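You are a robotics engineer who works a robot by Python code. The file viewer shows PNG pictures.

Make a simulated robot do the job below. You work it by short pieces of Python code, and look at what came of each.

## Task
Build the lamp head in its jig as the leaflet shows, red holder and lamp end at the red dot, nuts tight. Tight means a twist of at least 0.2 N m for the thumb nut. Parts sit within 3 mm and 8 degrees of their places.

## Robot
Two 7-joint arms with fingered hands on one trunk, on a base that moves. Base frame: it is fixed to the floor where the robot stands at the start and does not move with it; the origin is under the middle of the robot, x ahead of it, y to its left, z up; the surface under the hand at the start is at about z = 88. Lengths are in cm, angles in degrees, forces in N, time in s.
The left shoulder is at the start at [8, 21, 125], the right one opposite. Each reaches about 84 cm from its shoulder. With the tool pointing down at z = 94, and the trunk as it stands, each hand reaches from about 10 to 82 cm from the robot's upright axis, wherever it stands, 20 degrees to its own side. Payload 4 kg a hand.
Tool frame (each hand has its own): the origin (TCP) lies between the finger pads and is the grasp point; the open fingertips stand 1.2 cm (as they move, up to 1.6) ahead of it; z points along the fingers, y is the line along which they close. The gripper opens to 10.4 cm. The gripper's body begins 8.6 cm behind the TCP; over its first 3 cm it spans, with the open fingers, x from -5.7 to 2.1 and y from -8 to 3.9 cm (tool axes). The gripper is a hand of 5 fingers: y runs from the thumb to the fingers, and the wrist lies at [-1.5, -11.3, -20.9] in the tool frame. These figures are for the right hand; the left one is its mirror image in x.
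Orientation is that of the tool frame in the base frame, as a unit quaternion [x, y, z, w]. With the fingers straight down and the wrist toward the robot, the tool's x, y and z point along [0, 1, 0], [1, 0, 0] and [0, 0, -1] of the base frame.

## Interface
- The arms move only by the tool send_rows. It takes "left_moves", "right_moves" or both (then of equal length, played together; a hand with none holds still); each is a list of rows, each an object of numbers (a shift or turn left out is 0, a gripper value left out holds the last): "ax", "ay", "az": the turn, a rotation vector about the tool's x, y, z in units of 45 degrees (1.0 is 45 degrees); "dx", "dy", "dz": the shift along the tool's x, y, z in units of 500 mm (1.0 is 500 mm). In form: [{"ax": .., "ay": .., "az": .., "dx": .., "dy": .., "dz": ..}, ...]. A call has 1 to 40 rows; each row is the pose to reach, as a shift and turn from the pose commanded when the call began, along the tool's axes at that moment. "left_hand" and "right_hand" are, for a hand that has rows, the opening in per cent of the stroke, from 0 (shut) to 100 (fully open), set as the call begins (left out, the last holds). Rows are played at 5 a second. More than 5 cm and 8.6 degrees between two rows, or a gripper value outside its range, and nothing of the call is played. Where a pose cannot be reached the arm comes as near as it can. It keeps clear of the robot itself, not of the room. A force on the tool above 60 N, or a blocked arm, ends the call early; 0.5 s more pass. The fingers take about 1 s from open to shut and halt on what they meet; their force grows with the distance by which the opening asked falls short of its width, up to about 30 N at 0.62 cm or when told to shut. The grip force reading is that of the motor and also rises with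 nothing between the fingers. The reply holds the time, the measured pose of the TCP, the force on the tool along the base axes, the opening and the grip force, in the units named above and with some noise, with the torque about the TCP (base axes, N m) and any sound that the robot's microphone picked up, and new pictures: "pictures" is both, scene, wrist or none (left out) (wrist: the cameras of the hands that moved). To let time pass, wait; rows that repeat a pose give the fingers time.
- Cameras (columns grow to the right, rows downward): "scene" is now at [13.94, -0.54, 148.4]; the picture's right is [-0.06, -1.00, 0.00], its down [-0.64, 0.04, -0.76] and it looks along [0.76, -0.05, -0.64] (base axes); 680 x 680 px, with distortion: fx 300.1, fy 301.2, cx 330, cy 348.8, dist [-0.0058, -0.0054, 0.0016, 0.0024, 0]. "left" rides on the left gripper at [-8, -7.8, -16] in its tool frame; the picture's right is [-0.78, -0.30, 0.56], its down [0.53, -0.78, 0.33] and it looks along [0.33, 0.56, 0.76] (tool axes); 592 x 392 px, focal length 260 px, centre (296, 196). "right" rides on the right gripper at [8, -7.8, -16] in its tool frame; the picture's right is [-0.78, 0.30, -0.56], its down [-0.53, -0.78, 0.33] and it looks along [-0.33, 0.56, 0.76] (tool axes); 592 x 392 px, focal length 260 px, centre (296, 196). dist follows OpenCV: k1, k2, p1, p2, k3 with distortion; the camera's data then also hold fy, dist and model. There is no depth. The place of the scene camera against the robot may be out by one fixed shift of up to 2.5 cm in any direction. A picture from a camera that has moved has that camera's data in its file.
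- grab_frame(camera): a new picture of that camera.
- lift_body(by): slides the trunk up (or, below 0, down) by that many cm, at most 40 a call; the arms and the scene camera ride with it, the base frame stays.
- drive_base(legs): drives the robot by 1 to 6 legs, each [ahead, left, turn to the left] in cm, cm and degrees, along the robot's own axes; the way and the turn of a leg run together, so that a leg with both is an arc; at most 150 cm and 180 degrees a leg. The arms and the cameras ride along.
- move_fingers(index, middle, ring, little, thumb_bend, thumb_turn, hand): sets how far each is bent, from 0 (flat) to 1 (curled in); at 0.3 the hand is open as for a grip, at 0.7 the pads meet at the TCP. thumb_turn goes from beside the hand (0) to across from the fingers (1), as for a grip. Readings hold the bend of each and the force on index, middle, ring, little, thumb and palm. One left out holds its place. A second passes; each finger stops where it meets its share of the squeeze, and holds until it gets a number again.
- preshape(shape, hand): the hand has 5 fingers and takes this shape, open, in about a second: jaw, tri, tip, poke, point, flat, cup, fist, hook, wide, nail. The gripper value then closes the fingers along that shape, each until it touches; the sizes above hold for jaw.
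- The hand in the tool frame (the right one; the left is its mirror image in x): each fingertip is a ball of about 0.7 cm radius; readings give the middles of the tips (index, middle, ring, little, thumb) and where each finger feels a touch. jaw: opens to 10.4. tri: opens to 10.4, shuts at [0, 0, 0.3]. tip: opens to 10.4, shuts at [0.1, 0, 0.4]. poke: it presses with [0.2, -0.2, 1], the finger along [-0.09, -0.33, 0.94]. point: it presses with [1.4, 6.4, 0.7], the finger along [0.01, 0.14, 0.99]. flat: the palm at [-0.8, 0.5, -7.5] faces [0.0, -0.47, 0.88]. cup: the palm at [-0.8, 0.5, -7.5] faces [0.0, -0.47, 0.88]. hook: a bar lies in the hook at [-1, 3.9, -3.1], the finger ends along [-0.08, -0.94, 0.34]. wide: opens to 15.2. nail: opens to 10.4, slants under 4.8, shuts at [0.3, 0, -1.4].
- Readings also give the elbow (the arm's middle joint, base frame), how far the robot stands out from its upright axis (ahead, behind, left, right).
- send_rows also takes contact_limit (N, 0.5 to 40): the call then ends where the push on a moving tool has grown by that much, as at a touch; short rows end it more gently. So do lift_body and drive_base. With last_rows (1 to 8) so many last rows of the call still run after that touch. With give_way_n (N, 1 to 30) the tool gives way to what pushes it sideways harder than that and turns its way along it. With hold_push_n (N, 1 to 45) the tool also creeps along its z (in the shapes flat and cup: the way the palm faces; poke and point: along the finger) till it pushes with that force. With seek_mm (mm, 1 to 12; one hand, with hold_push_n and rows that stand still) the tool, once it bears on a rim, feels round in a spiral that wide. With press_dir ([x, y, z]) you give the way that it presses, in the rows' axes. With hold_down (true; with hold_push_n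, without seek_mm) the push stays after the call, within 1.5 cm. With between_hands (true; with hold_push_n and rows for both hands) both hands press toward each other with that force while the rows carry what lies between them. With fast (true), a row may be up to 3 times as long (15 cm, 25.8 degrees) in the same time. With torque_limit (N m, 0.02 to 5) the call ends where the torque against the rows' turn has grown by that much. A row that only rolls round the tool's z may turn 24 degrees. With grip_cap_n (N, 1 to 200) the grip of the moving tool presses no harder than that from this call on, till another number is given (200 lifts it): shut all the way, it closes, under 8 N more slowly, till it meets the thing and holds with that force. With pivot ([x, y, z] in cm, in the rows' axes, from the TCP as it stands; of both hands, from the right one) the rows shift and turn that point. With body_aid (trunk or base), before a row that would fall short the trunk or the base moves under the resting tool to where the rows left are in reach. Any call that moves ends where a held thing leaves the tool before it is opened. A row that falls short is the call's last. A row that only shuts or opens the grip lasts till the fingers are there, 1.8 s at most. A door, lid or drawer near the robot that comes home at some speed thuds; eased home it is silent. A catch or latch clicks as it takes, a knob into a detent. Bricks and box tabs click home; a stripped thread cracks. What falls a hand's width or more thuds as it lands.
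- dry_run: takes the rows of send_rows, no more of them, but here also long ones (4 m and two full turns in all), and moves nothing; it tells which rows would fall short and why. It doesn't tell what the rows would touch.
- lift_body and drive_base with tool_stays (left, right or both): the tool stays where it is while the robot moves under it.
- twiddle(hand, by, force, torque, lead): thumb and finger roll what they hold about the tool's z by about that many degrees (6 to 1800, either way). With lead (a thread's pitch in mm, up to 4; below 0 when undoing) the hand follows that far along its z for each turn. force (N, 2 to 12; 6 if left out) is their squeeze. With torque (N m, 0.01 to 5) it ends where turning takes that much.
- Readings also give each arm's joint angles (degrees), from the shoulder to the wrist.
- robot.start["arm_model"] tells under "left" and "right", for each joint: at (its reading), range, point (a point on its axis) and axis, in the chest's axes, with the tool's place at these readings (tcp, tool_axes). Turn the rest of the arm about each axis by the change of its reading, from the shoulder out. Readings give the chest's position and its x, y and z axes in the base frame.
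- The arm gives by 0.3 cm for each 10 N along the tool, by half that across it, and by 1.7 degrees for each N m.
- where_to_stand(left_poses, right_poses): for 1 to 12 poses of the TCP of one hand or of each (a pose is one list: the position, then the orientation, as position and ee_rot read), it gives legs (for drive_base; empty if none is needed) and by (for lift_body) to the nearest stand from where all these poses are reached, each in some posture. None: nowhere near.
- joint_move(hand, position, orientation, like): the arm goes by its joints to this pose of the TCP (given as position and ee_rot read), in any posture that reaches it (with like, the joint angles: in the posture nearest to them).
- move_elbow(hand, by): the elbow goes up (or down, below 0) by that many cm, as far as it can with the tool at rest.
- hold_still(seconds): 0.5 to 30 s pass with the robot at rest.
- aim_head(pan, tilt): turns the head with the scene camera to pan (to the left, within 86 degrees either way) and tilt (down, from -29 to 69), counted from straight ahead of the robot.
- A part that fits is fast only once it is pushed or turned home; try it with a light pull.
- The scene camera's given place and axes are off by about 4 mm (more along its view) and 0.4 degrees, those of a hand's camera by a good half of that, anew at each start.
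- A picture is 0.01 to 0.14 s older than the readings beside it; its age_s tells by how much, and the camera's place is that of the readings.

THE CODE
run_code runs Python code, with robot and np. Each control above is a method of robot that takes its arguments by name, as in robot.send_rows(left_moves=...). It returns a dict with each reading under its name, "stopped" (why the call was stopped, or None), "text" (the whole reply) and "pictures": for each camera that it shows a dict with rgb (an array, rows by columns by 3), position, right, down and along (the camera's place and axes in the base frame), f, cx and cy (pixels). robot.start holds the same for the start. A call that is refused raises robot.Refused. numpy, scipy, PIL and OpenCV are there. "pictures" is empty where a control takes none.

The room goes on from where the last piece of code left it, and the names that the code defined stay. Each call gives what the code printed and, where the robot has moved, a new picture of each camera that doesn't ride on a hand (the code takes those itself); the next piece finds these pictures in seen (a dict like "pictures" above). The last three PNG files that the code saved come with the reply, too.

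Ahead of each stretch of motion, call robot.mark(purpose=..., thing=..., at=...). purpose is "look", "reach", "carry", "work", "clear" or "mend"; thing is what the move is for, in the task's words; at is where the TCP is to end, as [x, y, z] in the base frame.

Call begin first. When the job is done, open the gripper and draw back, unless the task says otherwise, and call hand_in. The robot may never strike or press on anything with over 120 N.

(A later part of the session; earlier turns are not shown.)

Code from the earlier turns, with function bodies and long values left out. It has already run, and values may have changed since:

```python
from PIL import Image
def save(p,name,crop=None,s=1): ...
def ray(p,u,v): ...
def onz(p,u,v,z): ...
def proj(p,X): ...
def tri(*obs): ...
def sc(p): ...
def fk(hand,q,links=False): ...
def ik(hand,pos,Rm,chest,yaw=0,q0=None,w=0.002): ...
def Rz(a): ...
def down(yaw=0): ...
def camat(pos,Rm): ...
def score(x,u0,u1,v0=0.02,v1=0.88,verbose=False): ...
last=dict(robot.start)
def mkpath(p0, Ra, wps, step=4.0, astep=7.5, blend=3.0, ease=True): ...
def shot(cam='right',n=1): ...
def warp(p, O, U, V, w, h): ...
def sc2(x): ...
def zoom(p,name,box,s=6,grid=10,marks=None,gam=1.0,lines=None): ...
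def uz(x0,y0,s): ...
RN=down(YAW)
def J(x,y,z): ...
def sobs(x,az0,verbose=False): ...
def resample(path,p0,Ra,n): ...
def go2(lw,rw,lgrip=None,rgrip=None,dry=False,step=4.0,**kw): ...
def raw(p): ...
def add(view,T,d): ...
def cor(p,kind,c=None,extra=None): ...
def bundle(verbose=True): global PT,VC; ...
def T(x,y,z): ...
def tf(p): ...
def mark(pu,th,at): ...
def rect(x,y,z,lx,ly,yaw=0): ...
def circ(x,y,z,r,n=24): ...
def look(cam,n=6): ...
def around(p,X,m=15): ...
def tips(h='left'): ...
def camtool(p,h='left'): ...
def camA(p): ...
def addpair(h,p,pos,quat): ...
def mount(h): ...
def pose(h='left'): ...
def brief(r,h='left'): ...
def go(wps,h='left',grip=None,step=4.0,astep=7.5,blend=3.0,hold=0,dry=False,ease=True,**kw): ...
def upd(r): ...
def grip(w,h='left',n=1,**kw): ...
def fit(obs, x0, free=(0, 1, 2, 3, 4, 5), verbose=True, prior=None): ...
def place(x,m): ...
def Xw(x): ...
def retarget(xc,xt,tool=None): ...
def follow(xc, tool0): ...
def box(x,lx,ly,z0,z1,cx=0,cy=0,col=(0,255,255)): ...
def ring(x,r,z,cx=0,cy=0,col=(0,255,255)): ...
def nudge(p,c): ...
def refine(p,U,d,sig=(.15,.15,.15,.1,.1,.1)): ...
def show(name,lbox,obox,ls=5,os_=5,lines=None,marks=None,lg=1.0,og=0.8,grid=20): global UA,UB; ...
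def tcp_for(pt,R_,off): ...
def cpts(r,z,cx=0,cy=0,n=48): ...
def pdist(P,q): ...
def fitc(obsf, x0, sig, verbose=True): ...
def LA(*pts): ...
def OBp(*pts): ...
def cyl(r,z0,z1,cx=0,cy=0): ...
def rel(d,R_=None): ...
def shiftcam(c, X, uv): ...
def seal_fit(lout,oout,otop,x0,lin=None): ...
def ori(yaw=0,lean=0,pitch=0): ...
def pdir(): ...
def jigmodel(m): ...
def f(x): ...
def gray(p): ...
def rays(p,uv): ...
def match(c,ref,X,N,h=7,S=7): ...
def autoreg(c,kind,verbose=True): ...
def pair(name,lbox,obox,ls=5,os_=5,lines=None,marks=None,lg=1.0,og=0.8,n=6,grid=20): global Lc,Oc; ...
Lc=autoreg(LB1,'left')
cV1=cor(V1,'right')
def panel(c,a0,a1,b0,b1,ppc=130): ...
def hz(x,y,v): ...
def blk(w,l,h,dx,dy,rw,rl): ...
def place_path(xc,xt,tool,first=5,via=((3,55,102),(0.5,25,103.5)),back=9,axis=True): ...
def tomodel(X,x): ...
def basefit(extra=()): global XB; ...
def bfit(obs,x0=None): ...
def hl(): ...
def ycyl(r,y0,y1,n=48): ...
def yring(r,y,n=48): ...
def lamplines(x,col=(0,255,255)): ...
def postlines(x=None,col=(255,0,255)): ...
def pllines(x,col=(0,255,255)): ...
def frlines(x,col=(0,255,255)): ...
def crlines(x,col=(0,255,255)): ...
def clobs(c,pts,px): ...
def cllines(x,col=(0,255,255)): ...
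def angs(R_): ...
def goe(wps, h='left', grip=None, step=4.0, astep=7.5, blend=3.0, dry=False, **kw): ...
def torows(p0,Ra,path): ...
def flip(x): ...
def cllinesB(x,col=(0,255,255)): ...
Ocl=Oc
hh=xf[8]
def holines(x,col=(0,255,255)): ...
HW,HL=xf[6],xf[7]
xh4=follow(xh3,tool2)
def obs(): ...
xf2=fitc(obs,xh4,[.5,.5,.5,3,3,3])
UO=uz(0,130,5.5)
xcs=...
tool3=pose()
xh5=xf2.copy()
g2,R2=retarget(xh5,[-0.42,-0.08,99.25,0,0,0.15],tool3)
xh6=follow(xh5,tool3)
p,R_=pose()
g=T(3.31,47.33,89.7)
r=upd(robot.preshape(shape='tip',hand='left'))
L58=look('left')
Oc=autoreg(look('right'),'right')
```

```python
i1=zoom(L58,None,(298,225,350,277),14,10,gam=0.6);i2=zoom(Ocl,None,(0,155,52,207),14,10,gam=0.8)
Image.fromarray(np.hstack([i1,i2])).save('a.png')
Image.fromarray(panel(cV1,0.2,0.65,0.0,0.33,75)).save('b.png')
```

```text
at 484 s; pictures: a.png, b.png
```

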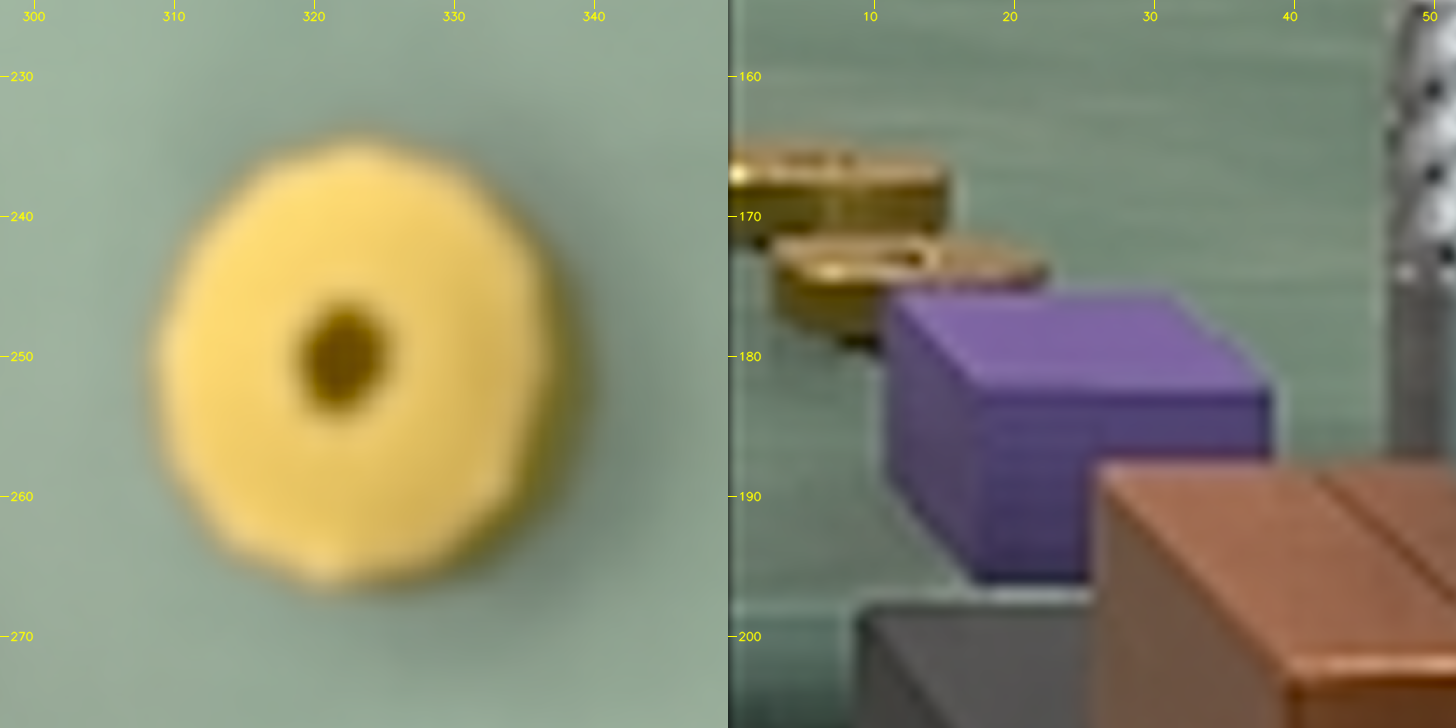

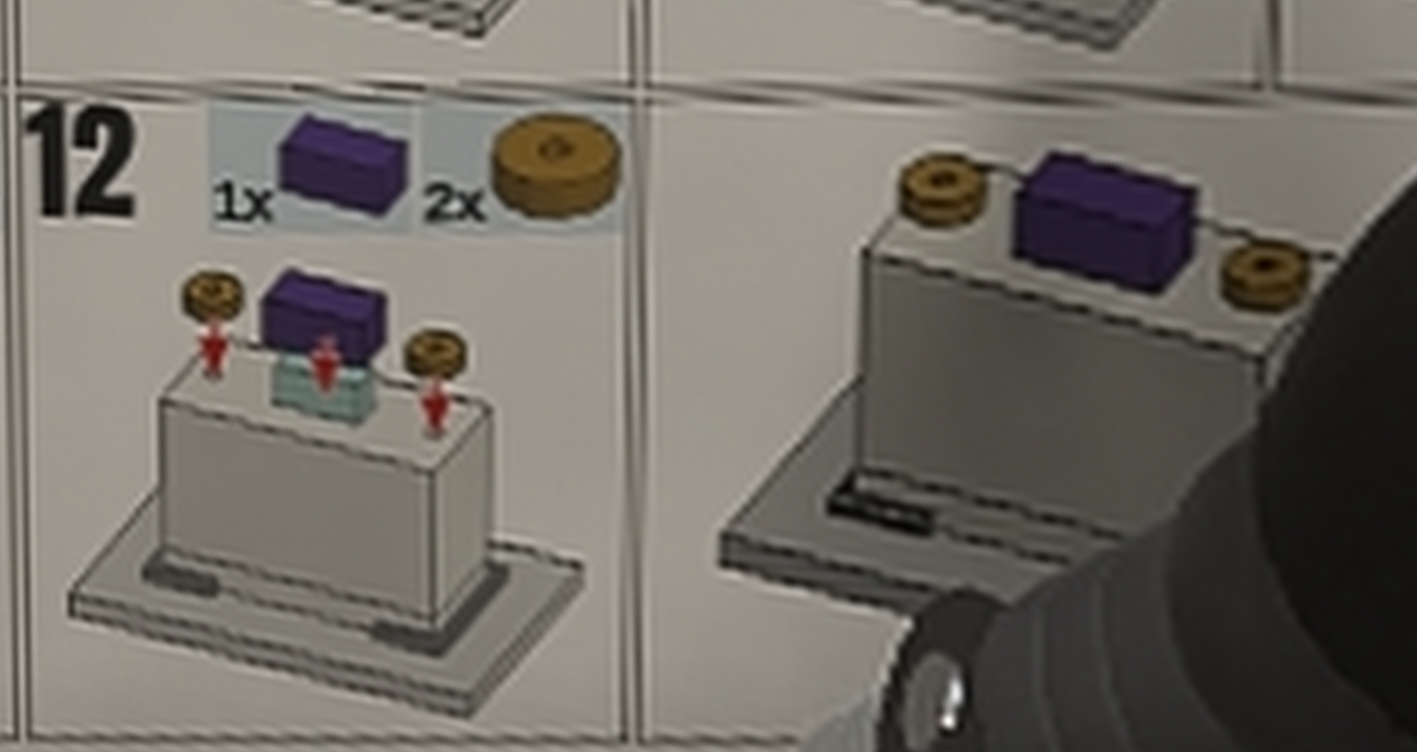

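```python
U=uz(298,225,14);UO0=uz(0,155,14);UO=lambda u,v:UO0(u-728,v)
def obs(r,h):
    return [(L58,[[0,0,0]],[U(343,356)],'p'),(L58,cpts(r,0),[U(*q) for q in[(152,360),(188,238),(262,168),(360,138),(455,172),(530,250),(553,355),(520,490),(445,560),(325,596),(225,548),(170,460)]],'c'),
      (L58,cpts(r,-h),[U(597,370),U(575,480),U(510,555)],'c'),
      (Ocl,[[0,0,0]],[UO(903,257)],'p'),(Ocl,cyl(r,-h,0),[UO(770,260),UO(1050,268),UO(775,305),UO(840,335)],'h')]
xn=fitc(obs,[3.35,47.4,89.8,0,0,0,1.3,.9],[.5,.5,.5,0,0,0,.2,.4])
print(proj(Ocl,np.array([T(xn[0],xn[1]-0.6,88.5),T(xn[0],xn[1]-1.3,88.5),T(xn[0],xn[1]-1.3,88.85)])))
```

```text
fit [ 3.43 47.43 89.57  0.    0.    0.    1.35  0.61] 
 sd [0.04 0.04 0.09 0.   0.   0.   0.01 0.06] 
 res [[0.2, 0.3], [0.0, 0.3, 0.0, -0.1, -0.6, -0.1, 0.1, 0.5, 0.1, 0.2, -0.2, -0.4], [-0.0, 0.2, -0.3], [0.1, 0.6], [0.7, -0.2, 0.7, -0.6]]
[[ 12.78 179.71]
 [ 13.58 180.6 ]
 [ 13.59 178.79]]
at 484 s; pictures: none, as the robot has not moved
```

```python
xn=np.array([3.42,47.42,89.62,0,0,0]);Rg=ori(0,0,-0.8)
def nutlines(x,col=(0,255,255)):return ring(x,1.33,0,col=col)+ring(x,1.33,-0.8,col=col)+ring(x,.3,0,col=col)
g=T(3.46,47.42,89.62)
mark('reach','thumb nut',g)
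go([(g+[0,0,1.3],Rg),(g,Rg)],grip=3.7,step=0.6,contact_limit=2.5)
print(last['left_fingertips'],last.get('left_touch'));print([tf(t) for t in tips()[[0,4]]])
L59=look('left')
zoom(L59,'a.png',(260,190,350,290),10,10,lines=nutlines(xn),marks=tips()[[0,4]],gam=0.8)
```

```text
t 486.7 stop None | tf [ 3.43 47.49 89.77] rv [ 0.05 -0.55  0.11] F [-0.8, -1.2, 0.0] T [0.03, 0.01, 0.01] w 3.58 gf 0.2 ff [0.0, 0.1, 0.0, 0.1, 0.0, 0.1]
[[0.03, 2.56, 0.38], [0.95, -0.4, -4.7], [2.45, -0.66, -5.49], [3.67, -0.83, -6.15], [-0.03, -2.59, 0.29]] None
[array([ 5.99, 47.52, 89.42]), array([ 0.84, 47.46, 89.46])]
at 487 s; pictures: scene, a.png
```

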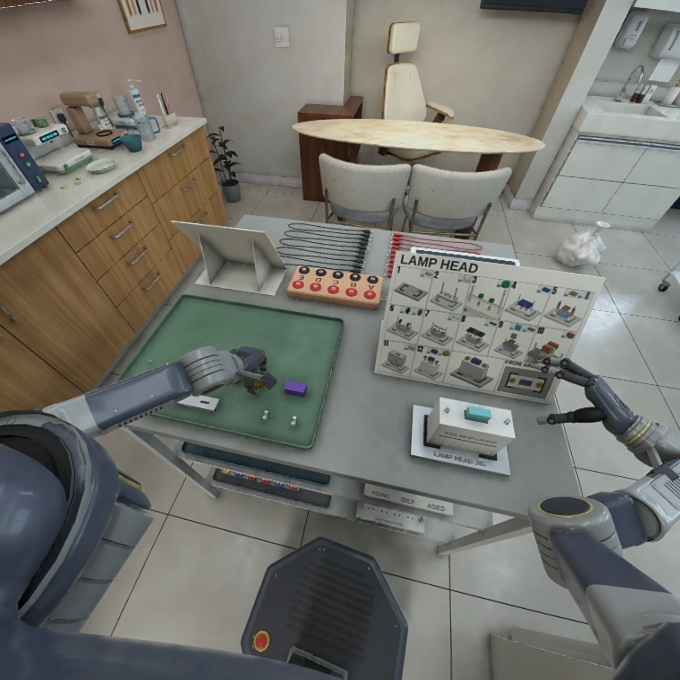

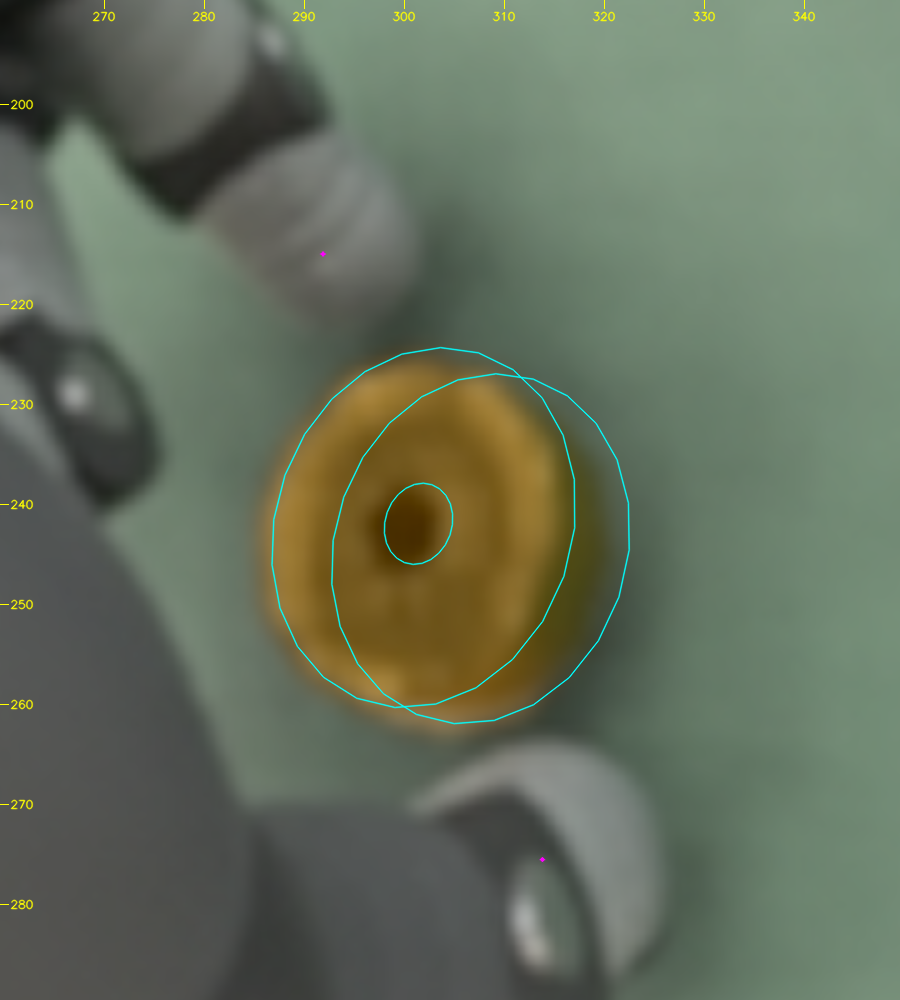

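```python
go([rel([-0.05,0.03,-0.14])],grip=0,hold=5,grip_cap_n=7)
print(last['left_fingertips'],last.get('left_touch'));print([tf(t) for t in tips()[[0,4]]])
L60=look('left')
zoom(L60,'a.png',(260,190,350,290),10,10,lines=nutlines(xn+[-0.08,0.12,0,0,0,0]),marks=tips()[[0,4]],gam=0.8)
```

```text
t 488.4 stop None | tf [ 3.39 47.45 89.72] rv [ 0.09 -0.55  0.09] F [-0.4, 0.4, 3.1] T [0.01, 0.06, -0.01] w 2.03 gf 7.1 ff [6.2, 0.0, 0.0, 0.0, 9.2, 0.0]
[[0.01, 1.6, 0.44], [0.83, -0.27, -5.25], [2.46, -0.72, -6.14], [3.59, -0.88, -6.72], [-0.03, -1.92, 0.3]] [[0.14, 1.2, 0.36], None, None, None, [-0.05, -1.64, 0.57]]
[array([ 5.  , 47.47, 89.3 ]), array([ 1.48, 47.42, 89.4 ])]
at 488 s; pictures: scene, a.png
```

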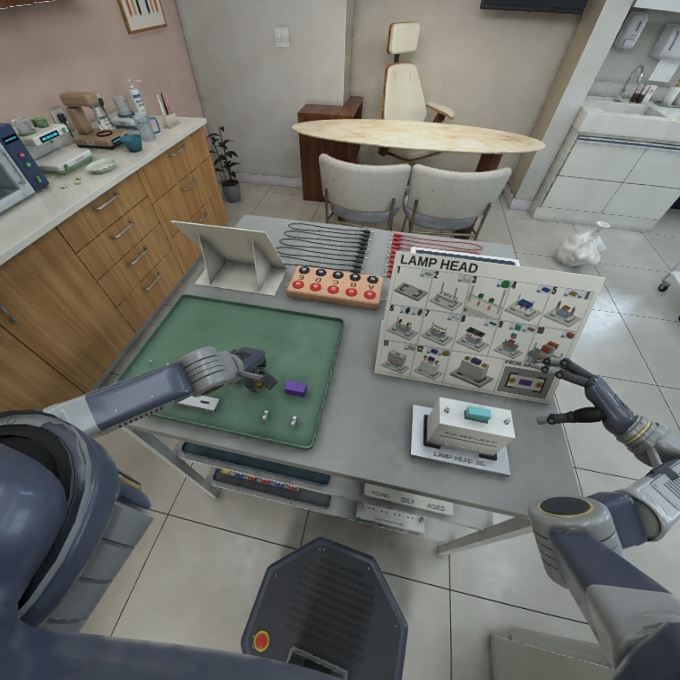

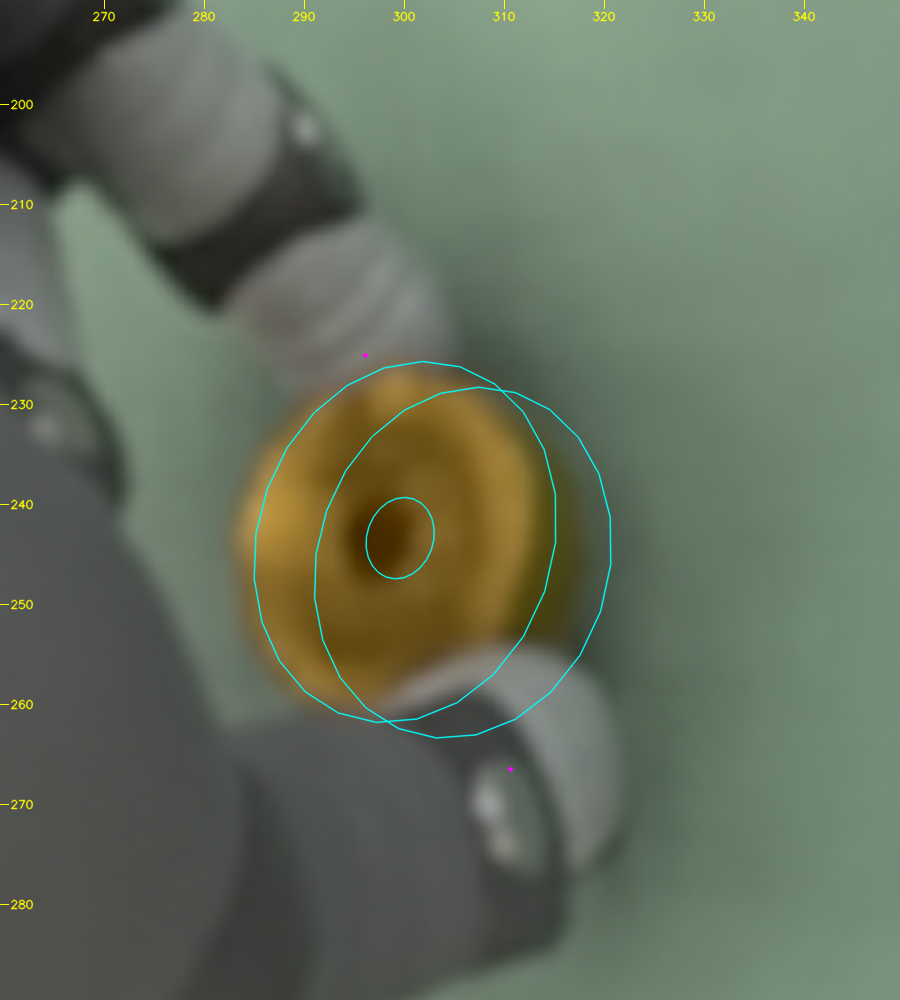

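```python
tool0=pose();p,R_=tool0
xn0=np.array([3.32,47.62,89.7,0,0,0])
mark('carry','thumb nut',T(-0.45,-5.6,101.8))
r=go([(p+[0,0,1.8],R_)],step=0.8)
ff=last['left_finger forces'];print(last.get('left_touch'))
if ff[0]>3 and ff[4]>3 and last['left_grip_width']>1.7:
    g,Rg=retarget(xn0,[-0.45,-5.57,102.6,0,0,0],tool0);print(tf(g))
    go([(p+[0,0,7],R_),(T(0.5,25,104),Rg),(T(tf(g)[0],0,104.4),Rg),(np.r_[g[:2],104.3],Rg),(g,Rg)],blend=2)
    xn1=follow(xn0,tool0);print(xn1)
    XPO=np.array([-0.48,-0.07,91.07,0,0,0.3])
    pair('a.png',(265,200,345,290),(60,130,160,225),ls=8,os_=9,lines=lambda:nutlines(xn1)+postlines(XPO),lg=0.8,og=0.7,grid=10)
    show('b.png',(265,200,345,290),(60,130,160,225),ls=8,os_=9,lg=0.8,og=0.7,grid=10)
```

```text
t 489.5 stop None | tf [ 3.28 47.37 91.38] rv [ 0.28 -0.57  0.09] F [-0.2, -0.4, -0.8] T [-0.01, 0.0, -0.03] w 1.94 gf 2.7 ff [2.9, 0.0, 0.1, 0.1, 3.1, 0.1]
[[0.17, 1.33, 0.41], None, None, None, [0.2, -1.29, 0.36]]
at 490 s; pictures: scene
```

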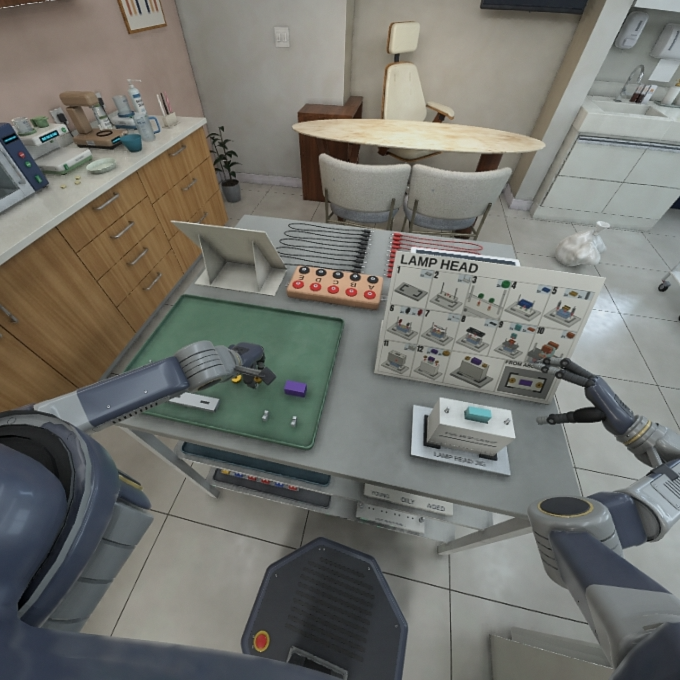

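```python
L61=look('left');print(last['left_fingertips'],last['text'])
i1=zoom(L60,None,(265,200,335,285),10,10,gam=0.7);i2=zoom(L61,None,(265,200,335,285),10,10,gam=0.7,marks=tips()[[0,4]])
Image.fromarray(np.hstack([i1,i2])).save('a.png')
```

```text
[[0.03, 1.85, 0.47], [0.91, -0.24, -5.53], [2.52, -0.63, -6.22], [3.55, -0.75, -6.73], [-0.03, -1.92, 0.3]] t: 489.5
left_position: [59.74, 12.22, 91.35]
left_ee_rot: [0.745, 0.667, 0.004, 0.003]
left_ft_force: [-0.2, -0.4, -0.8]
left_ft_torque: [-0.01, 0.0, -0.03]
left_grip_width: 1.94
left_grip_force: 2.7
left_shape: tip
left_bend: [0.61, 0.98, 0.99, 1.0, 0.63, 1.0]
left_finger forces: [2.9, 0.0, 0.1, 0.1, 3.1, 0.1]
left_fingertips: [[0.03, 1.85, 0.47], [0.91, -0.24, -5.53], [2.52, -0.63, -6.22], [3.55, -0.75, -6.73], [-0.03, -1.92, 0.3]]
left_touch: [[0.17, 1.33, 0.41], -, -, -, [0.2, -1.29, 0.36]]
left_joint angles: [85.9, 64.8, -114.4, 108.7, 28.1, -50.0, 51.4]
left_elbow: [27.97, 36.85, 117.66]
right_position: [58.11, -49.11, 98.74]
right_ee_rot: [0.43, 0.775, 0.463, -0.013]
right_ft_force: [0.2, 0.5, -0.9]
right_ft_torque: [0.0, 0.02, -0.01]
right_grip_width: 10.38
right_grip_force: 0.1
right_shape: jaw
right_bend: [0.3, 0.3, 0.3, 0.3, 0.3, 0.97]
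right_finger forces: [0.1, 0.0, 0.0, 0.1, 0.0, 0.1]
right_fingertips: [[0.56, 5.74, 0.27], [-1.09, 5.89, 0.48], [-2.81, 5.89, 0.0], [-4.29, 5.73, -1.95], [-0.02, -5.87, 0.18]]
right_joint angles: [21.7, 42.7, 43.8, 42.6, 55.9, -106.2, -78.5]
right_elbow: [30.19, -40.87, 106.89]
left joints allow a turn about the tool's z of: [30.0, -80.0]
trunk travel left (down, up): [-67.2, 16.8]
robot x, y, heading: [10.23, -9.08, -12.2]
stands out: [62.8, 27.0, 56.0, 55.5]
chest position: [10.31, -9.08, 129.72]
chest axes: [[0.978, -0.2088, -0.0024], [0.2088, 0.978, -0.0003], [0.0024, -0.0002, 1.0]]
head pan, tilt: [18.0, 51.9]
at 490 s; pictures: a.png
```

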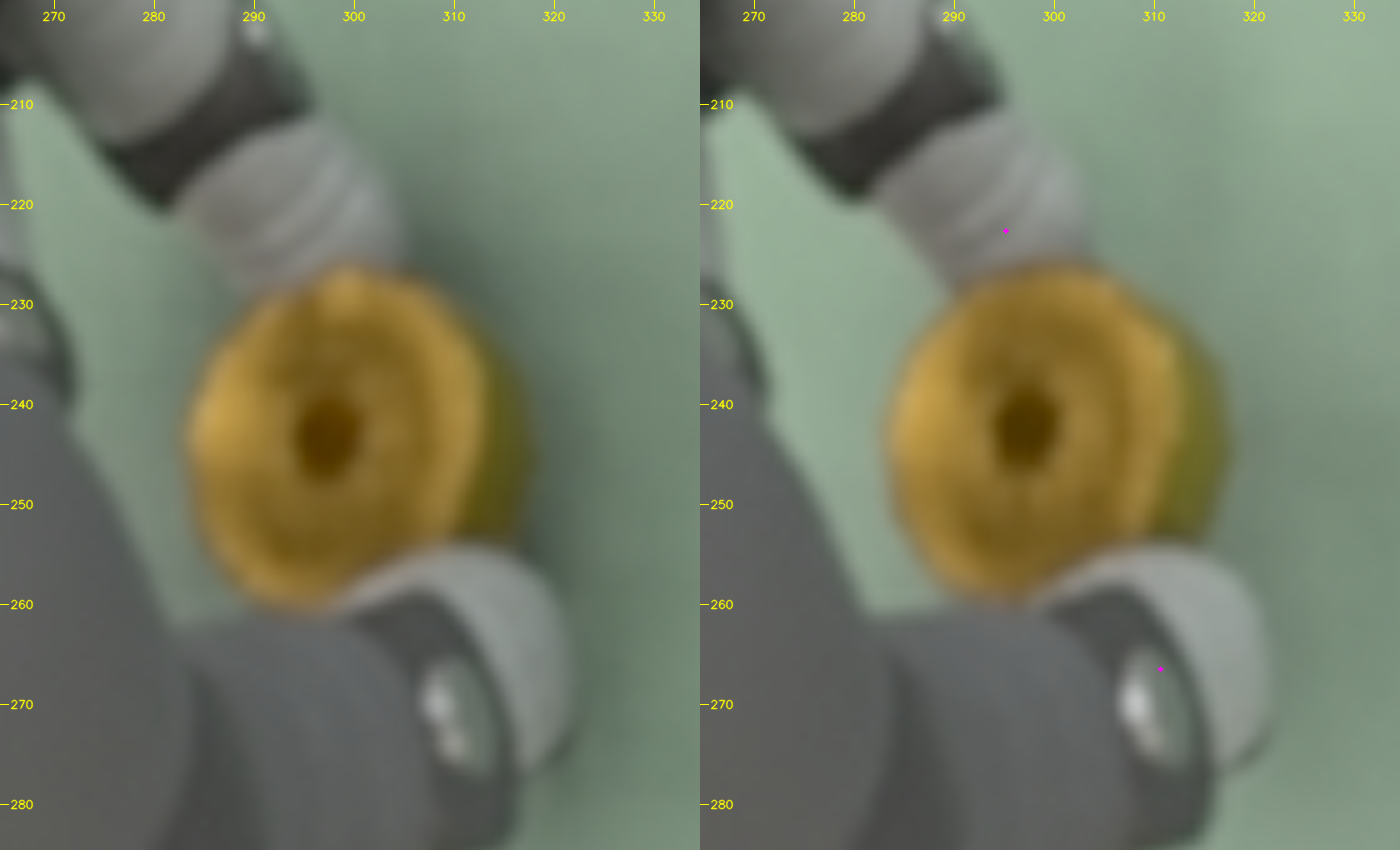

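```python
tool0=pose();p,R_=tool0
U=uz(265,200,10)
xn0=fitc(lambda:[(L61,[[0,0,0]],[U(325,427)],'p')],np.r_[tf(p)+[0,0.25,0.0],0,0,0],[.3,.3,.05,0,0,0]);print(R_.T@(T(*xn0[:3])-p))
g,Rg=retarget(xn0,[-0.45,-5.57,102.6,0,0,0],tool0);print(tf(g))
go([(p+[0,0,6],R_),(T(0.5,25,104),Rg),(T(tf(g)[0],0,104.4),Rg),(np.r_[g[:2],104.3],Rg),(g,Rg)],blend=2,step=3.2)
xn1=follow(xn0,tool0);print(xn1,last.get('left_touch'),last["left joints allow a turn about the tool's z of"])
XPO=np.array([-0.48,-0.07,91.07,0,0,0.3])
pair('a.png',(265,200,345,290),(60,130,160,225),ls=8,os_=9,lines=lambda:nutlines(xn1)+postlines(XPO),lg=0.8,og=0.7,grid=10)
show('b.png',(265,200,345,290),(60,130,160,225),ls=8,os_=9,lg=0.8,og=0.7,grid=10)
```

```text
fit [ 3.35 47.57 91.38  0.    0.    0.  ] 
 sd [0.04 0.04 0.05 0.   0.   0.  ] 
 res [[-0.0, 0.0]]
[0.2  0.07 0.  ]
[ -0.52  -5.77 102.6 ]
t 494.2 stop None | tf [ -0.58  -5.7  102.83] rv [-0.03 -1.11  0.01] F [-0.5, 0.2, -0.8] T [-0.03, 0.01, 0.01] w 1.92 gf 3.4 ff [3.4, 0.0, 0.0, 0.0, 3.4, 0.0]
[ -0.51  -5.51 102.83  -0.31  -0.54  -0.08] [[0.1, 1.32, 0.35], None, None, None, [0.32, -1.29, 0.29]] [140.0, -50.0]
left reg n 13 [-0.02  0.    0.06  0.01 -0.01  0.14] med err 0.2 max 1.1
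right reg n 32 [-0.08  0.14  0.08 -0.13 -0.08  0.13] med err 0.08 max 1.3
at 494 s; pictures: scene, a.png, b.png
```

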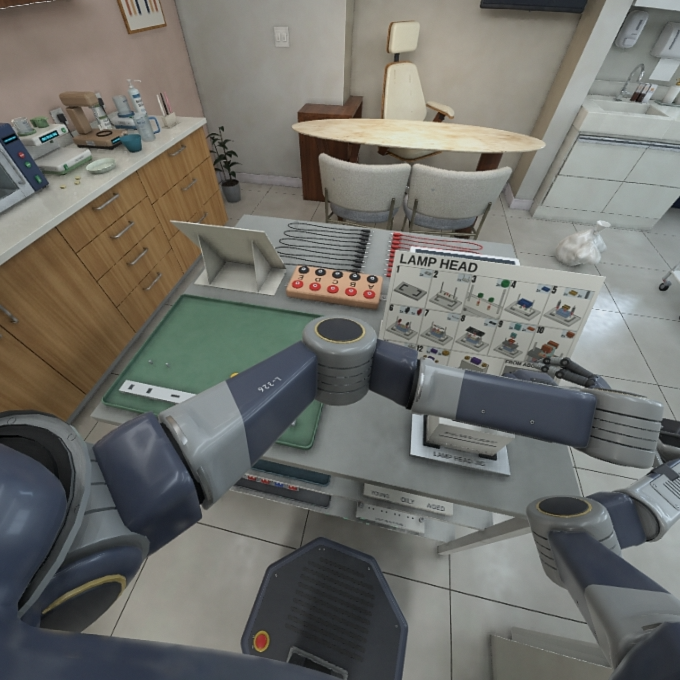

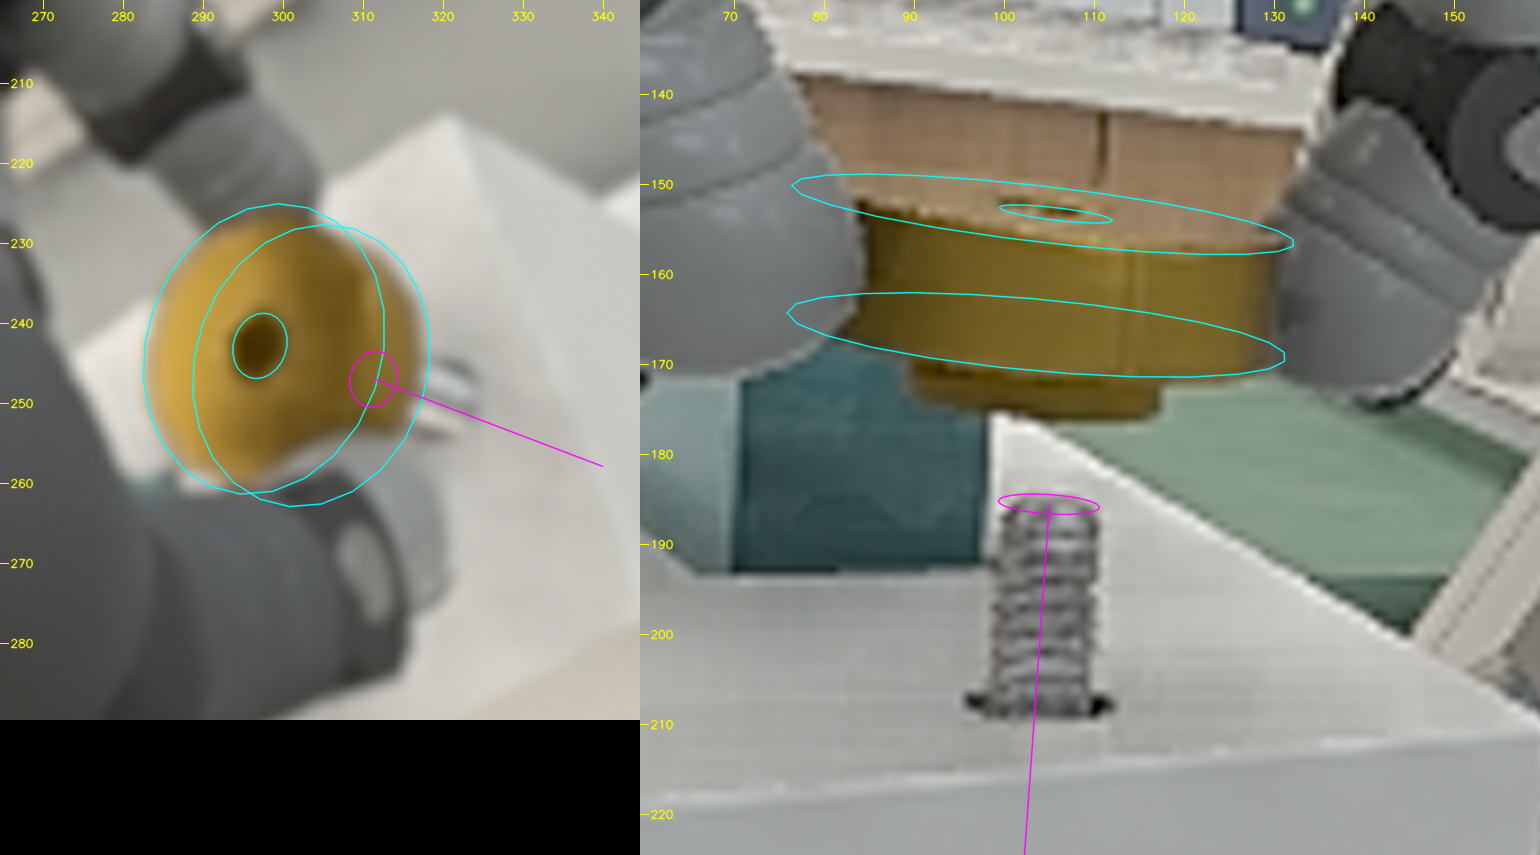

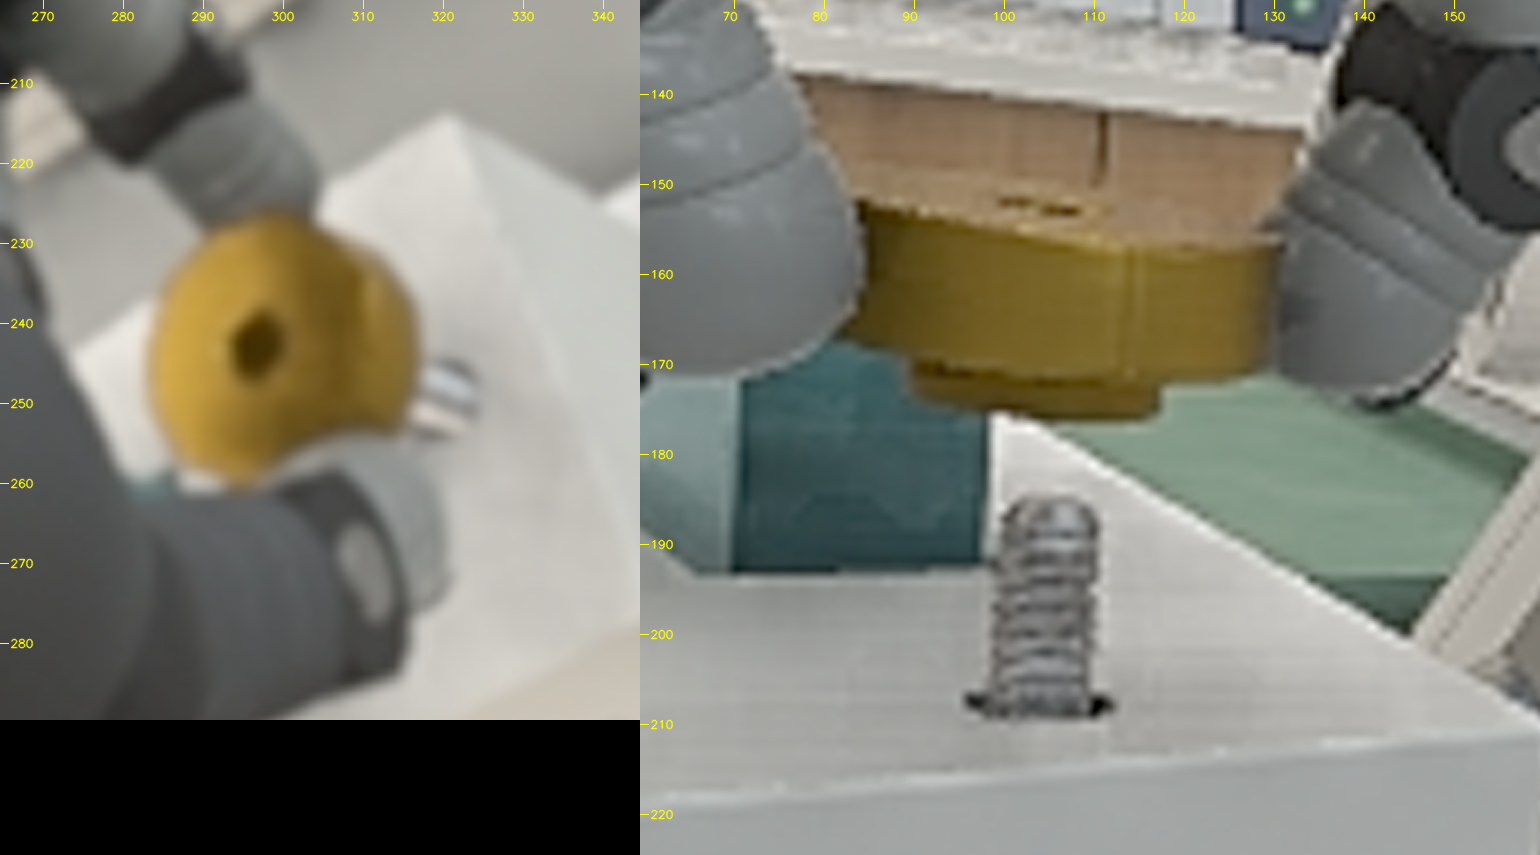

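```python
def obs(r,h,rh,hh_):
    return [(Lc,[[0,0,0]],[UA(257,346)],'p'),(Lc,cyl(r,-h,0),[UA(*q) for q in[(148,365),(170,275),(270,210),(385,265),(420,350),(165,440),(235,488)]],'h'),
      (Oc,[[0,0,0]],[UB(1040,207)],'p'),(Oc,cpts(r,0),[UB(*q) for q in[(880,204),(1000,228),(1130,247),(1250,248)]],'c'),(Oc,cpts(r,-h),[UB(*q) for q in[(860,345),(950,368),(1060,382),(1200,383),(1265,372)]],'c'),
      (Oc,cyl(rh,-hh_,-h),[UB(*q) for q in[(908,380),(1162,400),(950,408),(1030,420),(1120,423)]],'h')]
xf=fitc(obs,np.r_[xn1,1.28,.85,.68,1.15],[.5,.5,.5,8,8,0,.1,.1,.1,.1])
print('hub bottom',tf(place(xf[:6],[[0,0,-xf[9]]])[0]))
xpo=fitc(lambda:[(Oc,[[0,0,0]],[UB(1052,502)],'p'),(Oc,[[0,0,-1.42]],[UB(1039,706)],'p'),(Lc,[[0,0,-1.42]],[UA(447,401)],'p')],[-0.45,-5.57,100.88,0,0,0],[.3,.3,.1,0,0,0])
```

```text
fit [ -0.51  -5.48 102.87   0.84   0.53  -0.08   1.25   0.89   0.68   1.29] 
 sd [0.02 0.03 0.02 0.98 0.58 0.   0.01 0.02 0.01 0.02] 
 res [[-0.3, -0.0], [0.4, -0.3, -0.5, 0.3, 0.3, 0.1, -0.1], [1.6, -0.0], [-0.2, -0.1, 0.2, -0.1], [-0.3, 0.2, 0.2, -0.1, 0.3], [0.0, -0.0, -0.1, 0.0, -0.0]]
hub bottom [ -0.52  -5.47 101.58]
fit [ -0.45  -5.63 100.9    0.     0.     0.  ] 
 sd [0.02 0.04 0.02 0.   0.   0.  ] 
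 res [[0.1, 0.1], [-0.0, -0.1], [0.0, 0.2]]
at 494 s; pictures: none, as the robot has not moved
```

```python
tool1=pose();xnf=xf[:6].copy()
def nutlines(x,col=(0,255,255)):return ring(x,1.25,0,col=col)+ring(x,1.25,-0.89,col=col)+ring(x,.3,0,col=col)+ring(x,.68,-1.29,col=col)
g1,R1=retarget(xnf,[-0.45,-5.62,102.4,0,0,-0.08],tool1)
g2,R2=retarget(xnf,[-0.45,-5.62,101.6,0,0,-0.08],tool1)
go([(g1,R1),(g2,R2)],step=0.14,astep=0.7,blend=0.05,ease=False,contact_limit=2)
xn2=follow(xnf,tool1);print(xn2,last.get('left_touch'))
XP1=np.array([-0.45,-5.62,100.9,0,0,0])
pair('a.png',(265,200,345,290),(60,130,160,225),ls=8,os_=9,lines=lambda:nutlines(xn2)+ring(XP1,.275,0,col=(255,0,255)),lg=0.8,og=0.7,grid=10)
```

```text
t 496.2 stop stopped in row 8 (left hand): the force on the tool changed by as much as was asked; the commanded pose now lies on the row's line, as far along as the tool got | tf [ -0.56  -5.97 102.07] rv [-0.93 -1.11 -0.01] F [0.9, -1.0, -0.6] T [0.0, 0.0, 0.02] w 1.92 gf 3.5 ff [2.8, 0.0, 0.1, 0.0, 2.4, 0.2]
   > stopped in row 8 (left hand): the force on the tool changed by as much as was asked; the commanded pose now lies on the row's line, as far along as the tool got
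[ -0.49  -5.75 102.1   -0.06   0.52  -0.11] [[0.09, 1.28, 0.39], None, None, None, [0.31, -1.19, 0.27]]
left reg n 15 [-0.02 -0.02  0.02 -0.04  0.04  0.16] med err 0.23 max 1.0
right reg n 32 [-0.14  0.19 -0.02 -0.09 -0.    0.02] med err 0.08 max 0.9
at 496 s; pictures: scene, a.png
```

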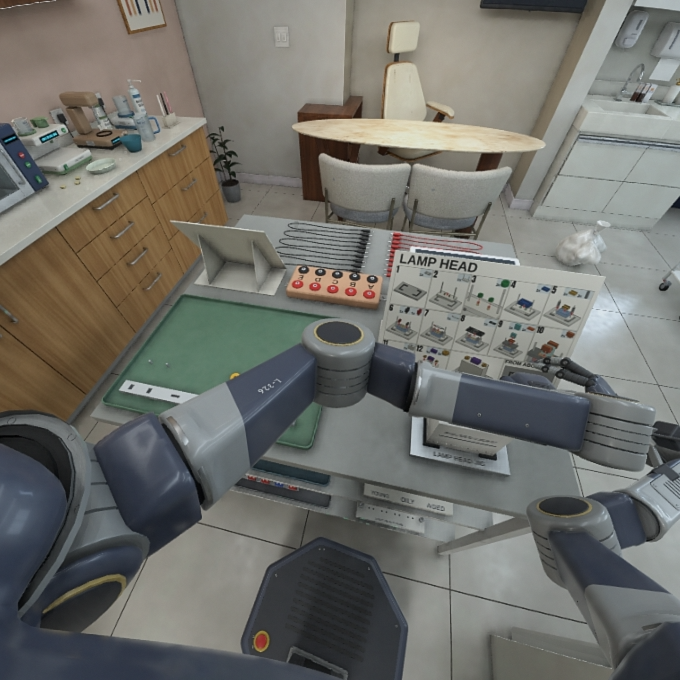

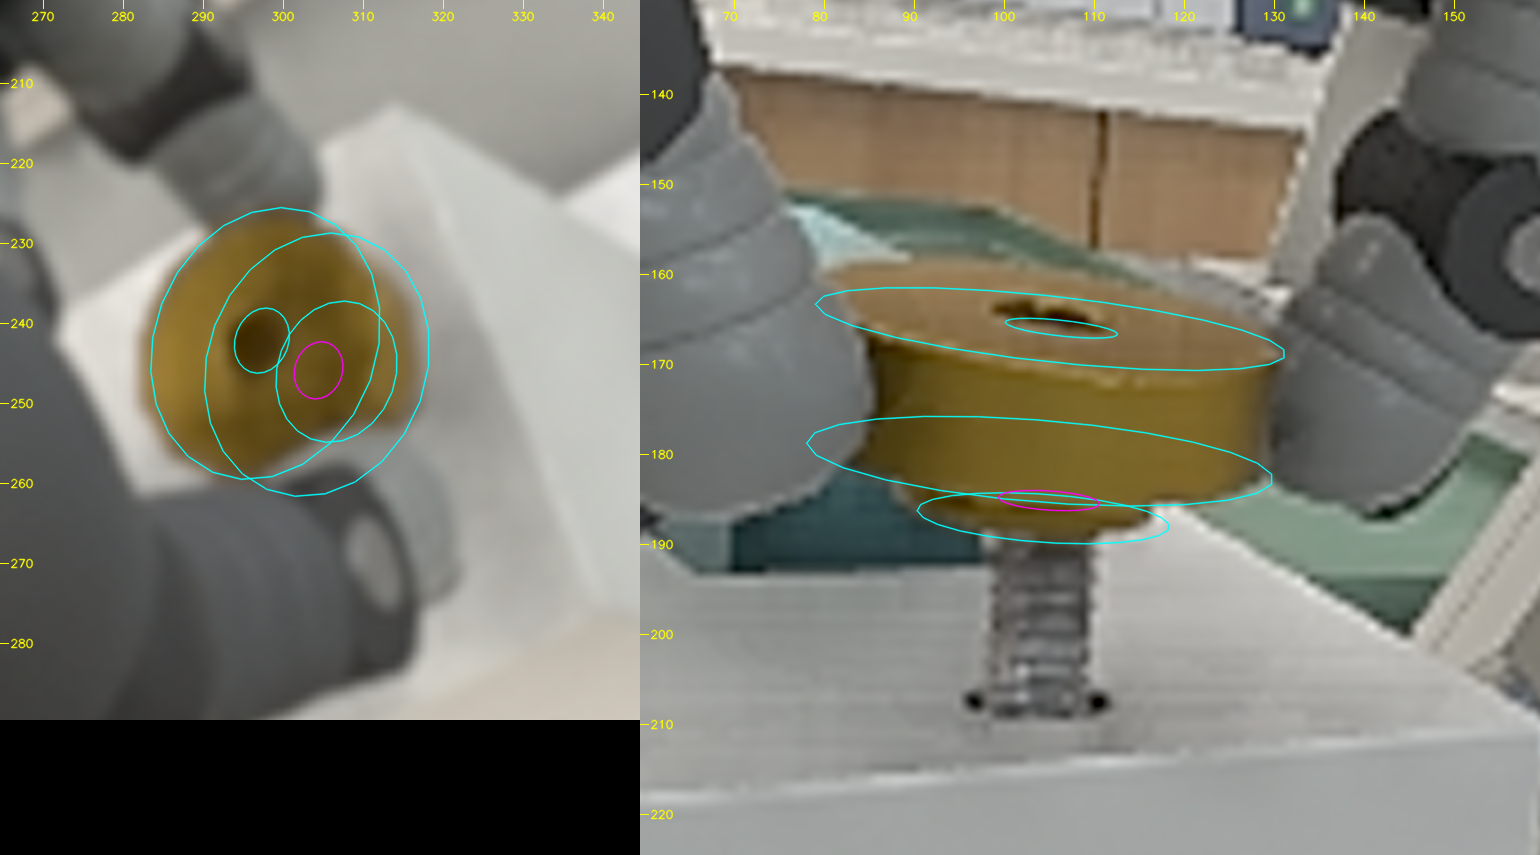

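```python
show('b.png',(265,200,345,290),(60,130,160,225),ls=8,os_=9,lg=0.6,og=0.6,grid=10)
```

```text
at 496 s; pictures: b.png
```

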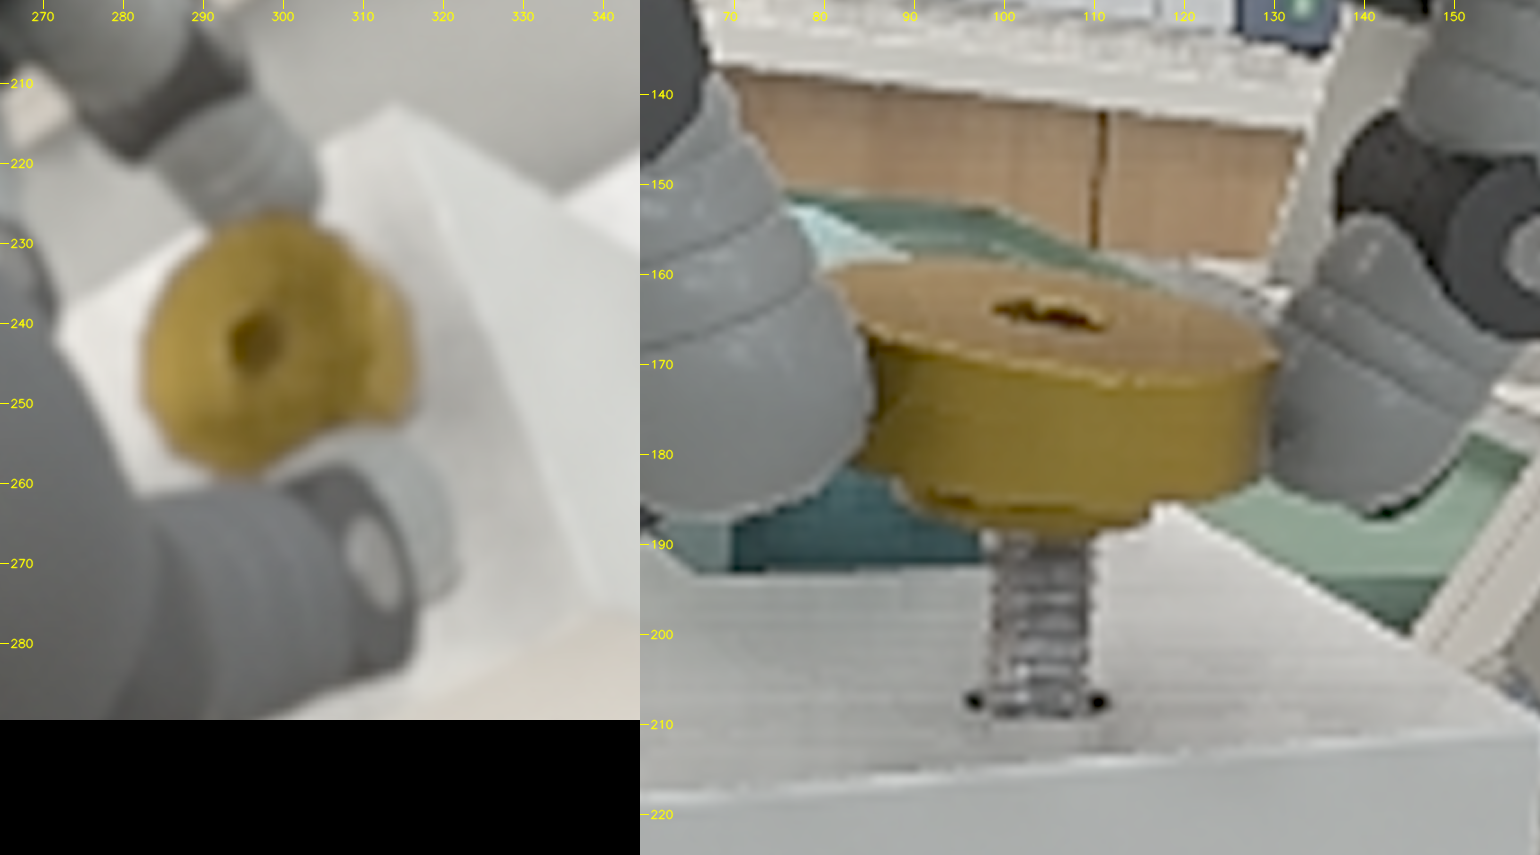

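```python
def obs():
    r,h,rh,hh_=1.25,.89,.68,1.29
    return [(Lc,[[0,0,0]],[UA(256,344)],'p'),(Lc,cyl(r,-h,0),[UA(*q) for q in[(140,360),(170,272),(270,210),(380,260),(417,350),(165,440),(235,480)]],'h'),
      (Oc,[[0,0,0]],[UB(1049,315)],'p'),(Oc,cpts(r,0),[UB(*q) for q in[(880,342),(1000,368),(1130,382),(1250,370),(900,260),(1000,262),(1150,284)]],'c'),(Oc,cpts(r,-h),[UB(*q) for q in[(865,470),(960,495),(1180,503),(1250,490)]],'c'),
      (Oc,cyl(rh,-hh_,-h),[UB(*q) for q in[(895,492),(1152,515),(940,522),(1050,537),(1115,532)]],'h')]
xf=fitc(obs,xn2,[.5,.5,.5,12,8,0])
print('hub bottom',tf(place(xf[:6],[[0,0,-1.29]])[0]))
xpo=fitc(lambda:[(Oc,[[0,0,0],[0,0,-1.42]],[UB(1042,570),UB(1040,690)],'c')],XP1,[.3,.02,0,0,0,0])
p,R_=pose();print('nut in tool',R_.T@(place(xf[:6],[[0,0,-.45]])[0]-p))
```

```text
fit [ -0.55  -5.74 102.17   6.39  -0.14  -0.11] 
 sd [0.01 0.02 0.01 0.51 0.68 0.  ] 
 res [[0.3, 0.0], [0.1, -0.1, -0.4, -0.2, 0.9, 0.3, 1.0], [0.3, 0.2], [0.5, 0.2, 0.3, 0.1, -0.2, -0.1, 0.2], [-0.5, -0.4, -0.5, 0.4], [-0.7, 0.1, -0.3, 0.0, 0.2]]
hub bottom [ -0.55  -5.6  100.89]
fit [ -0.44  -5.62 100.9    0.     0.     0.  ] 
 sd [0.02 0.02 0.   0.   0.   0.  ] 
 res [[0.4, -0.4]]
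nut in tool [0.28 0.   0.34]
at 496 s; pictures: none, as the robot has not moved
```

```python
tool2=pose();xn3=xf[:6].copy()
g1,R1=retarget(xn3,[-0.43,-5.62,102.35,0.5,0,-0.11],tool2)
g2,R2=retarget(xn3,[-0.43,-5.62,101.7,0.5,0,-0.11],tool2)
go([(g1,R1)],step=0.2,astep=2.5,ease=False)
xn4=follow(xn3,tool2);print(xn4)
pair('a.png',(265,200,345,290),(60,130,160,225),ls=8,os_=9,lines=lambda:nutlines(xn4)+ring(XP1,.275,0,col=(255,0,255)),lg=0.6,og=0.6,grid=10)
```

```text
t 497.8 stop None | tf [ -0.35  -5.64 102.21] rv [-6.68 -1.35  0.22] F [-0.4, 0.3, -0.1] T [0.0, -0.01, 0.01] w 1.92 gf 3.1 ff [2.4, 0.1, 0.0, 0.0, 2.5, 0.1]
[ -0.34  -5.41 102.29   0.64  -0.37   0.08]
left reg n 14 [-0.02  0.01  0.13  0.02 -0.04  0.07] med err 0.25 max 0.8
right reg n 32 [-0.12  0.19 -0.02 -0.09  0.01  0.01] med err 0.08 max 0.7
at 498 s; pictures: scene, a.png
```

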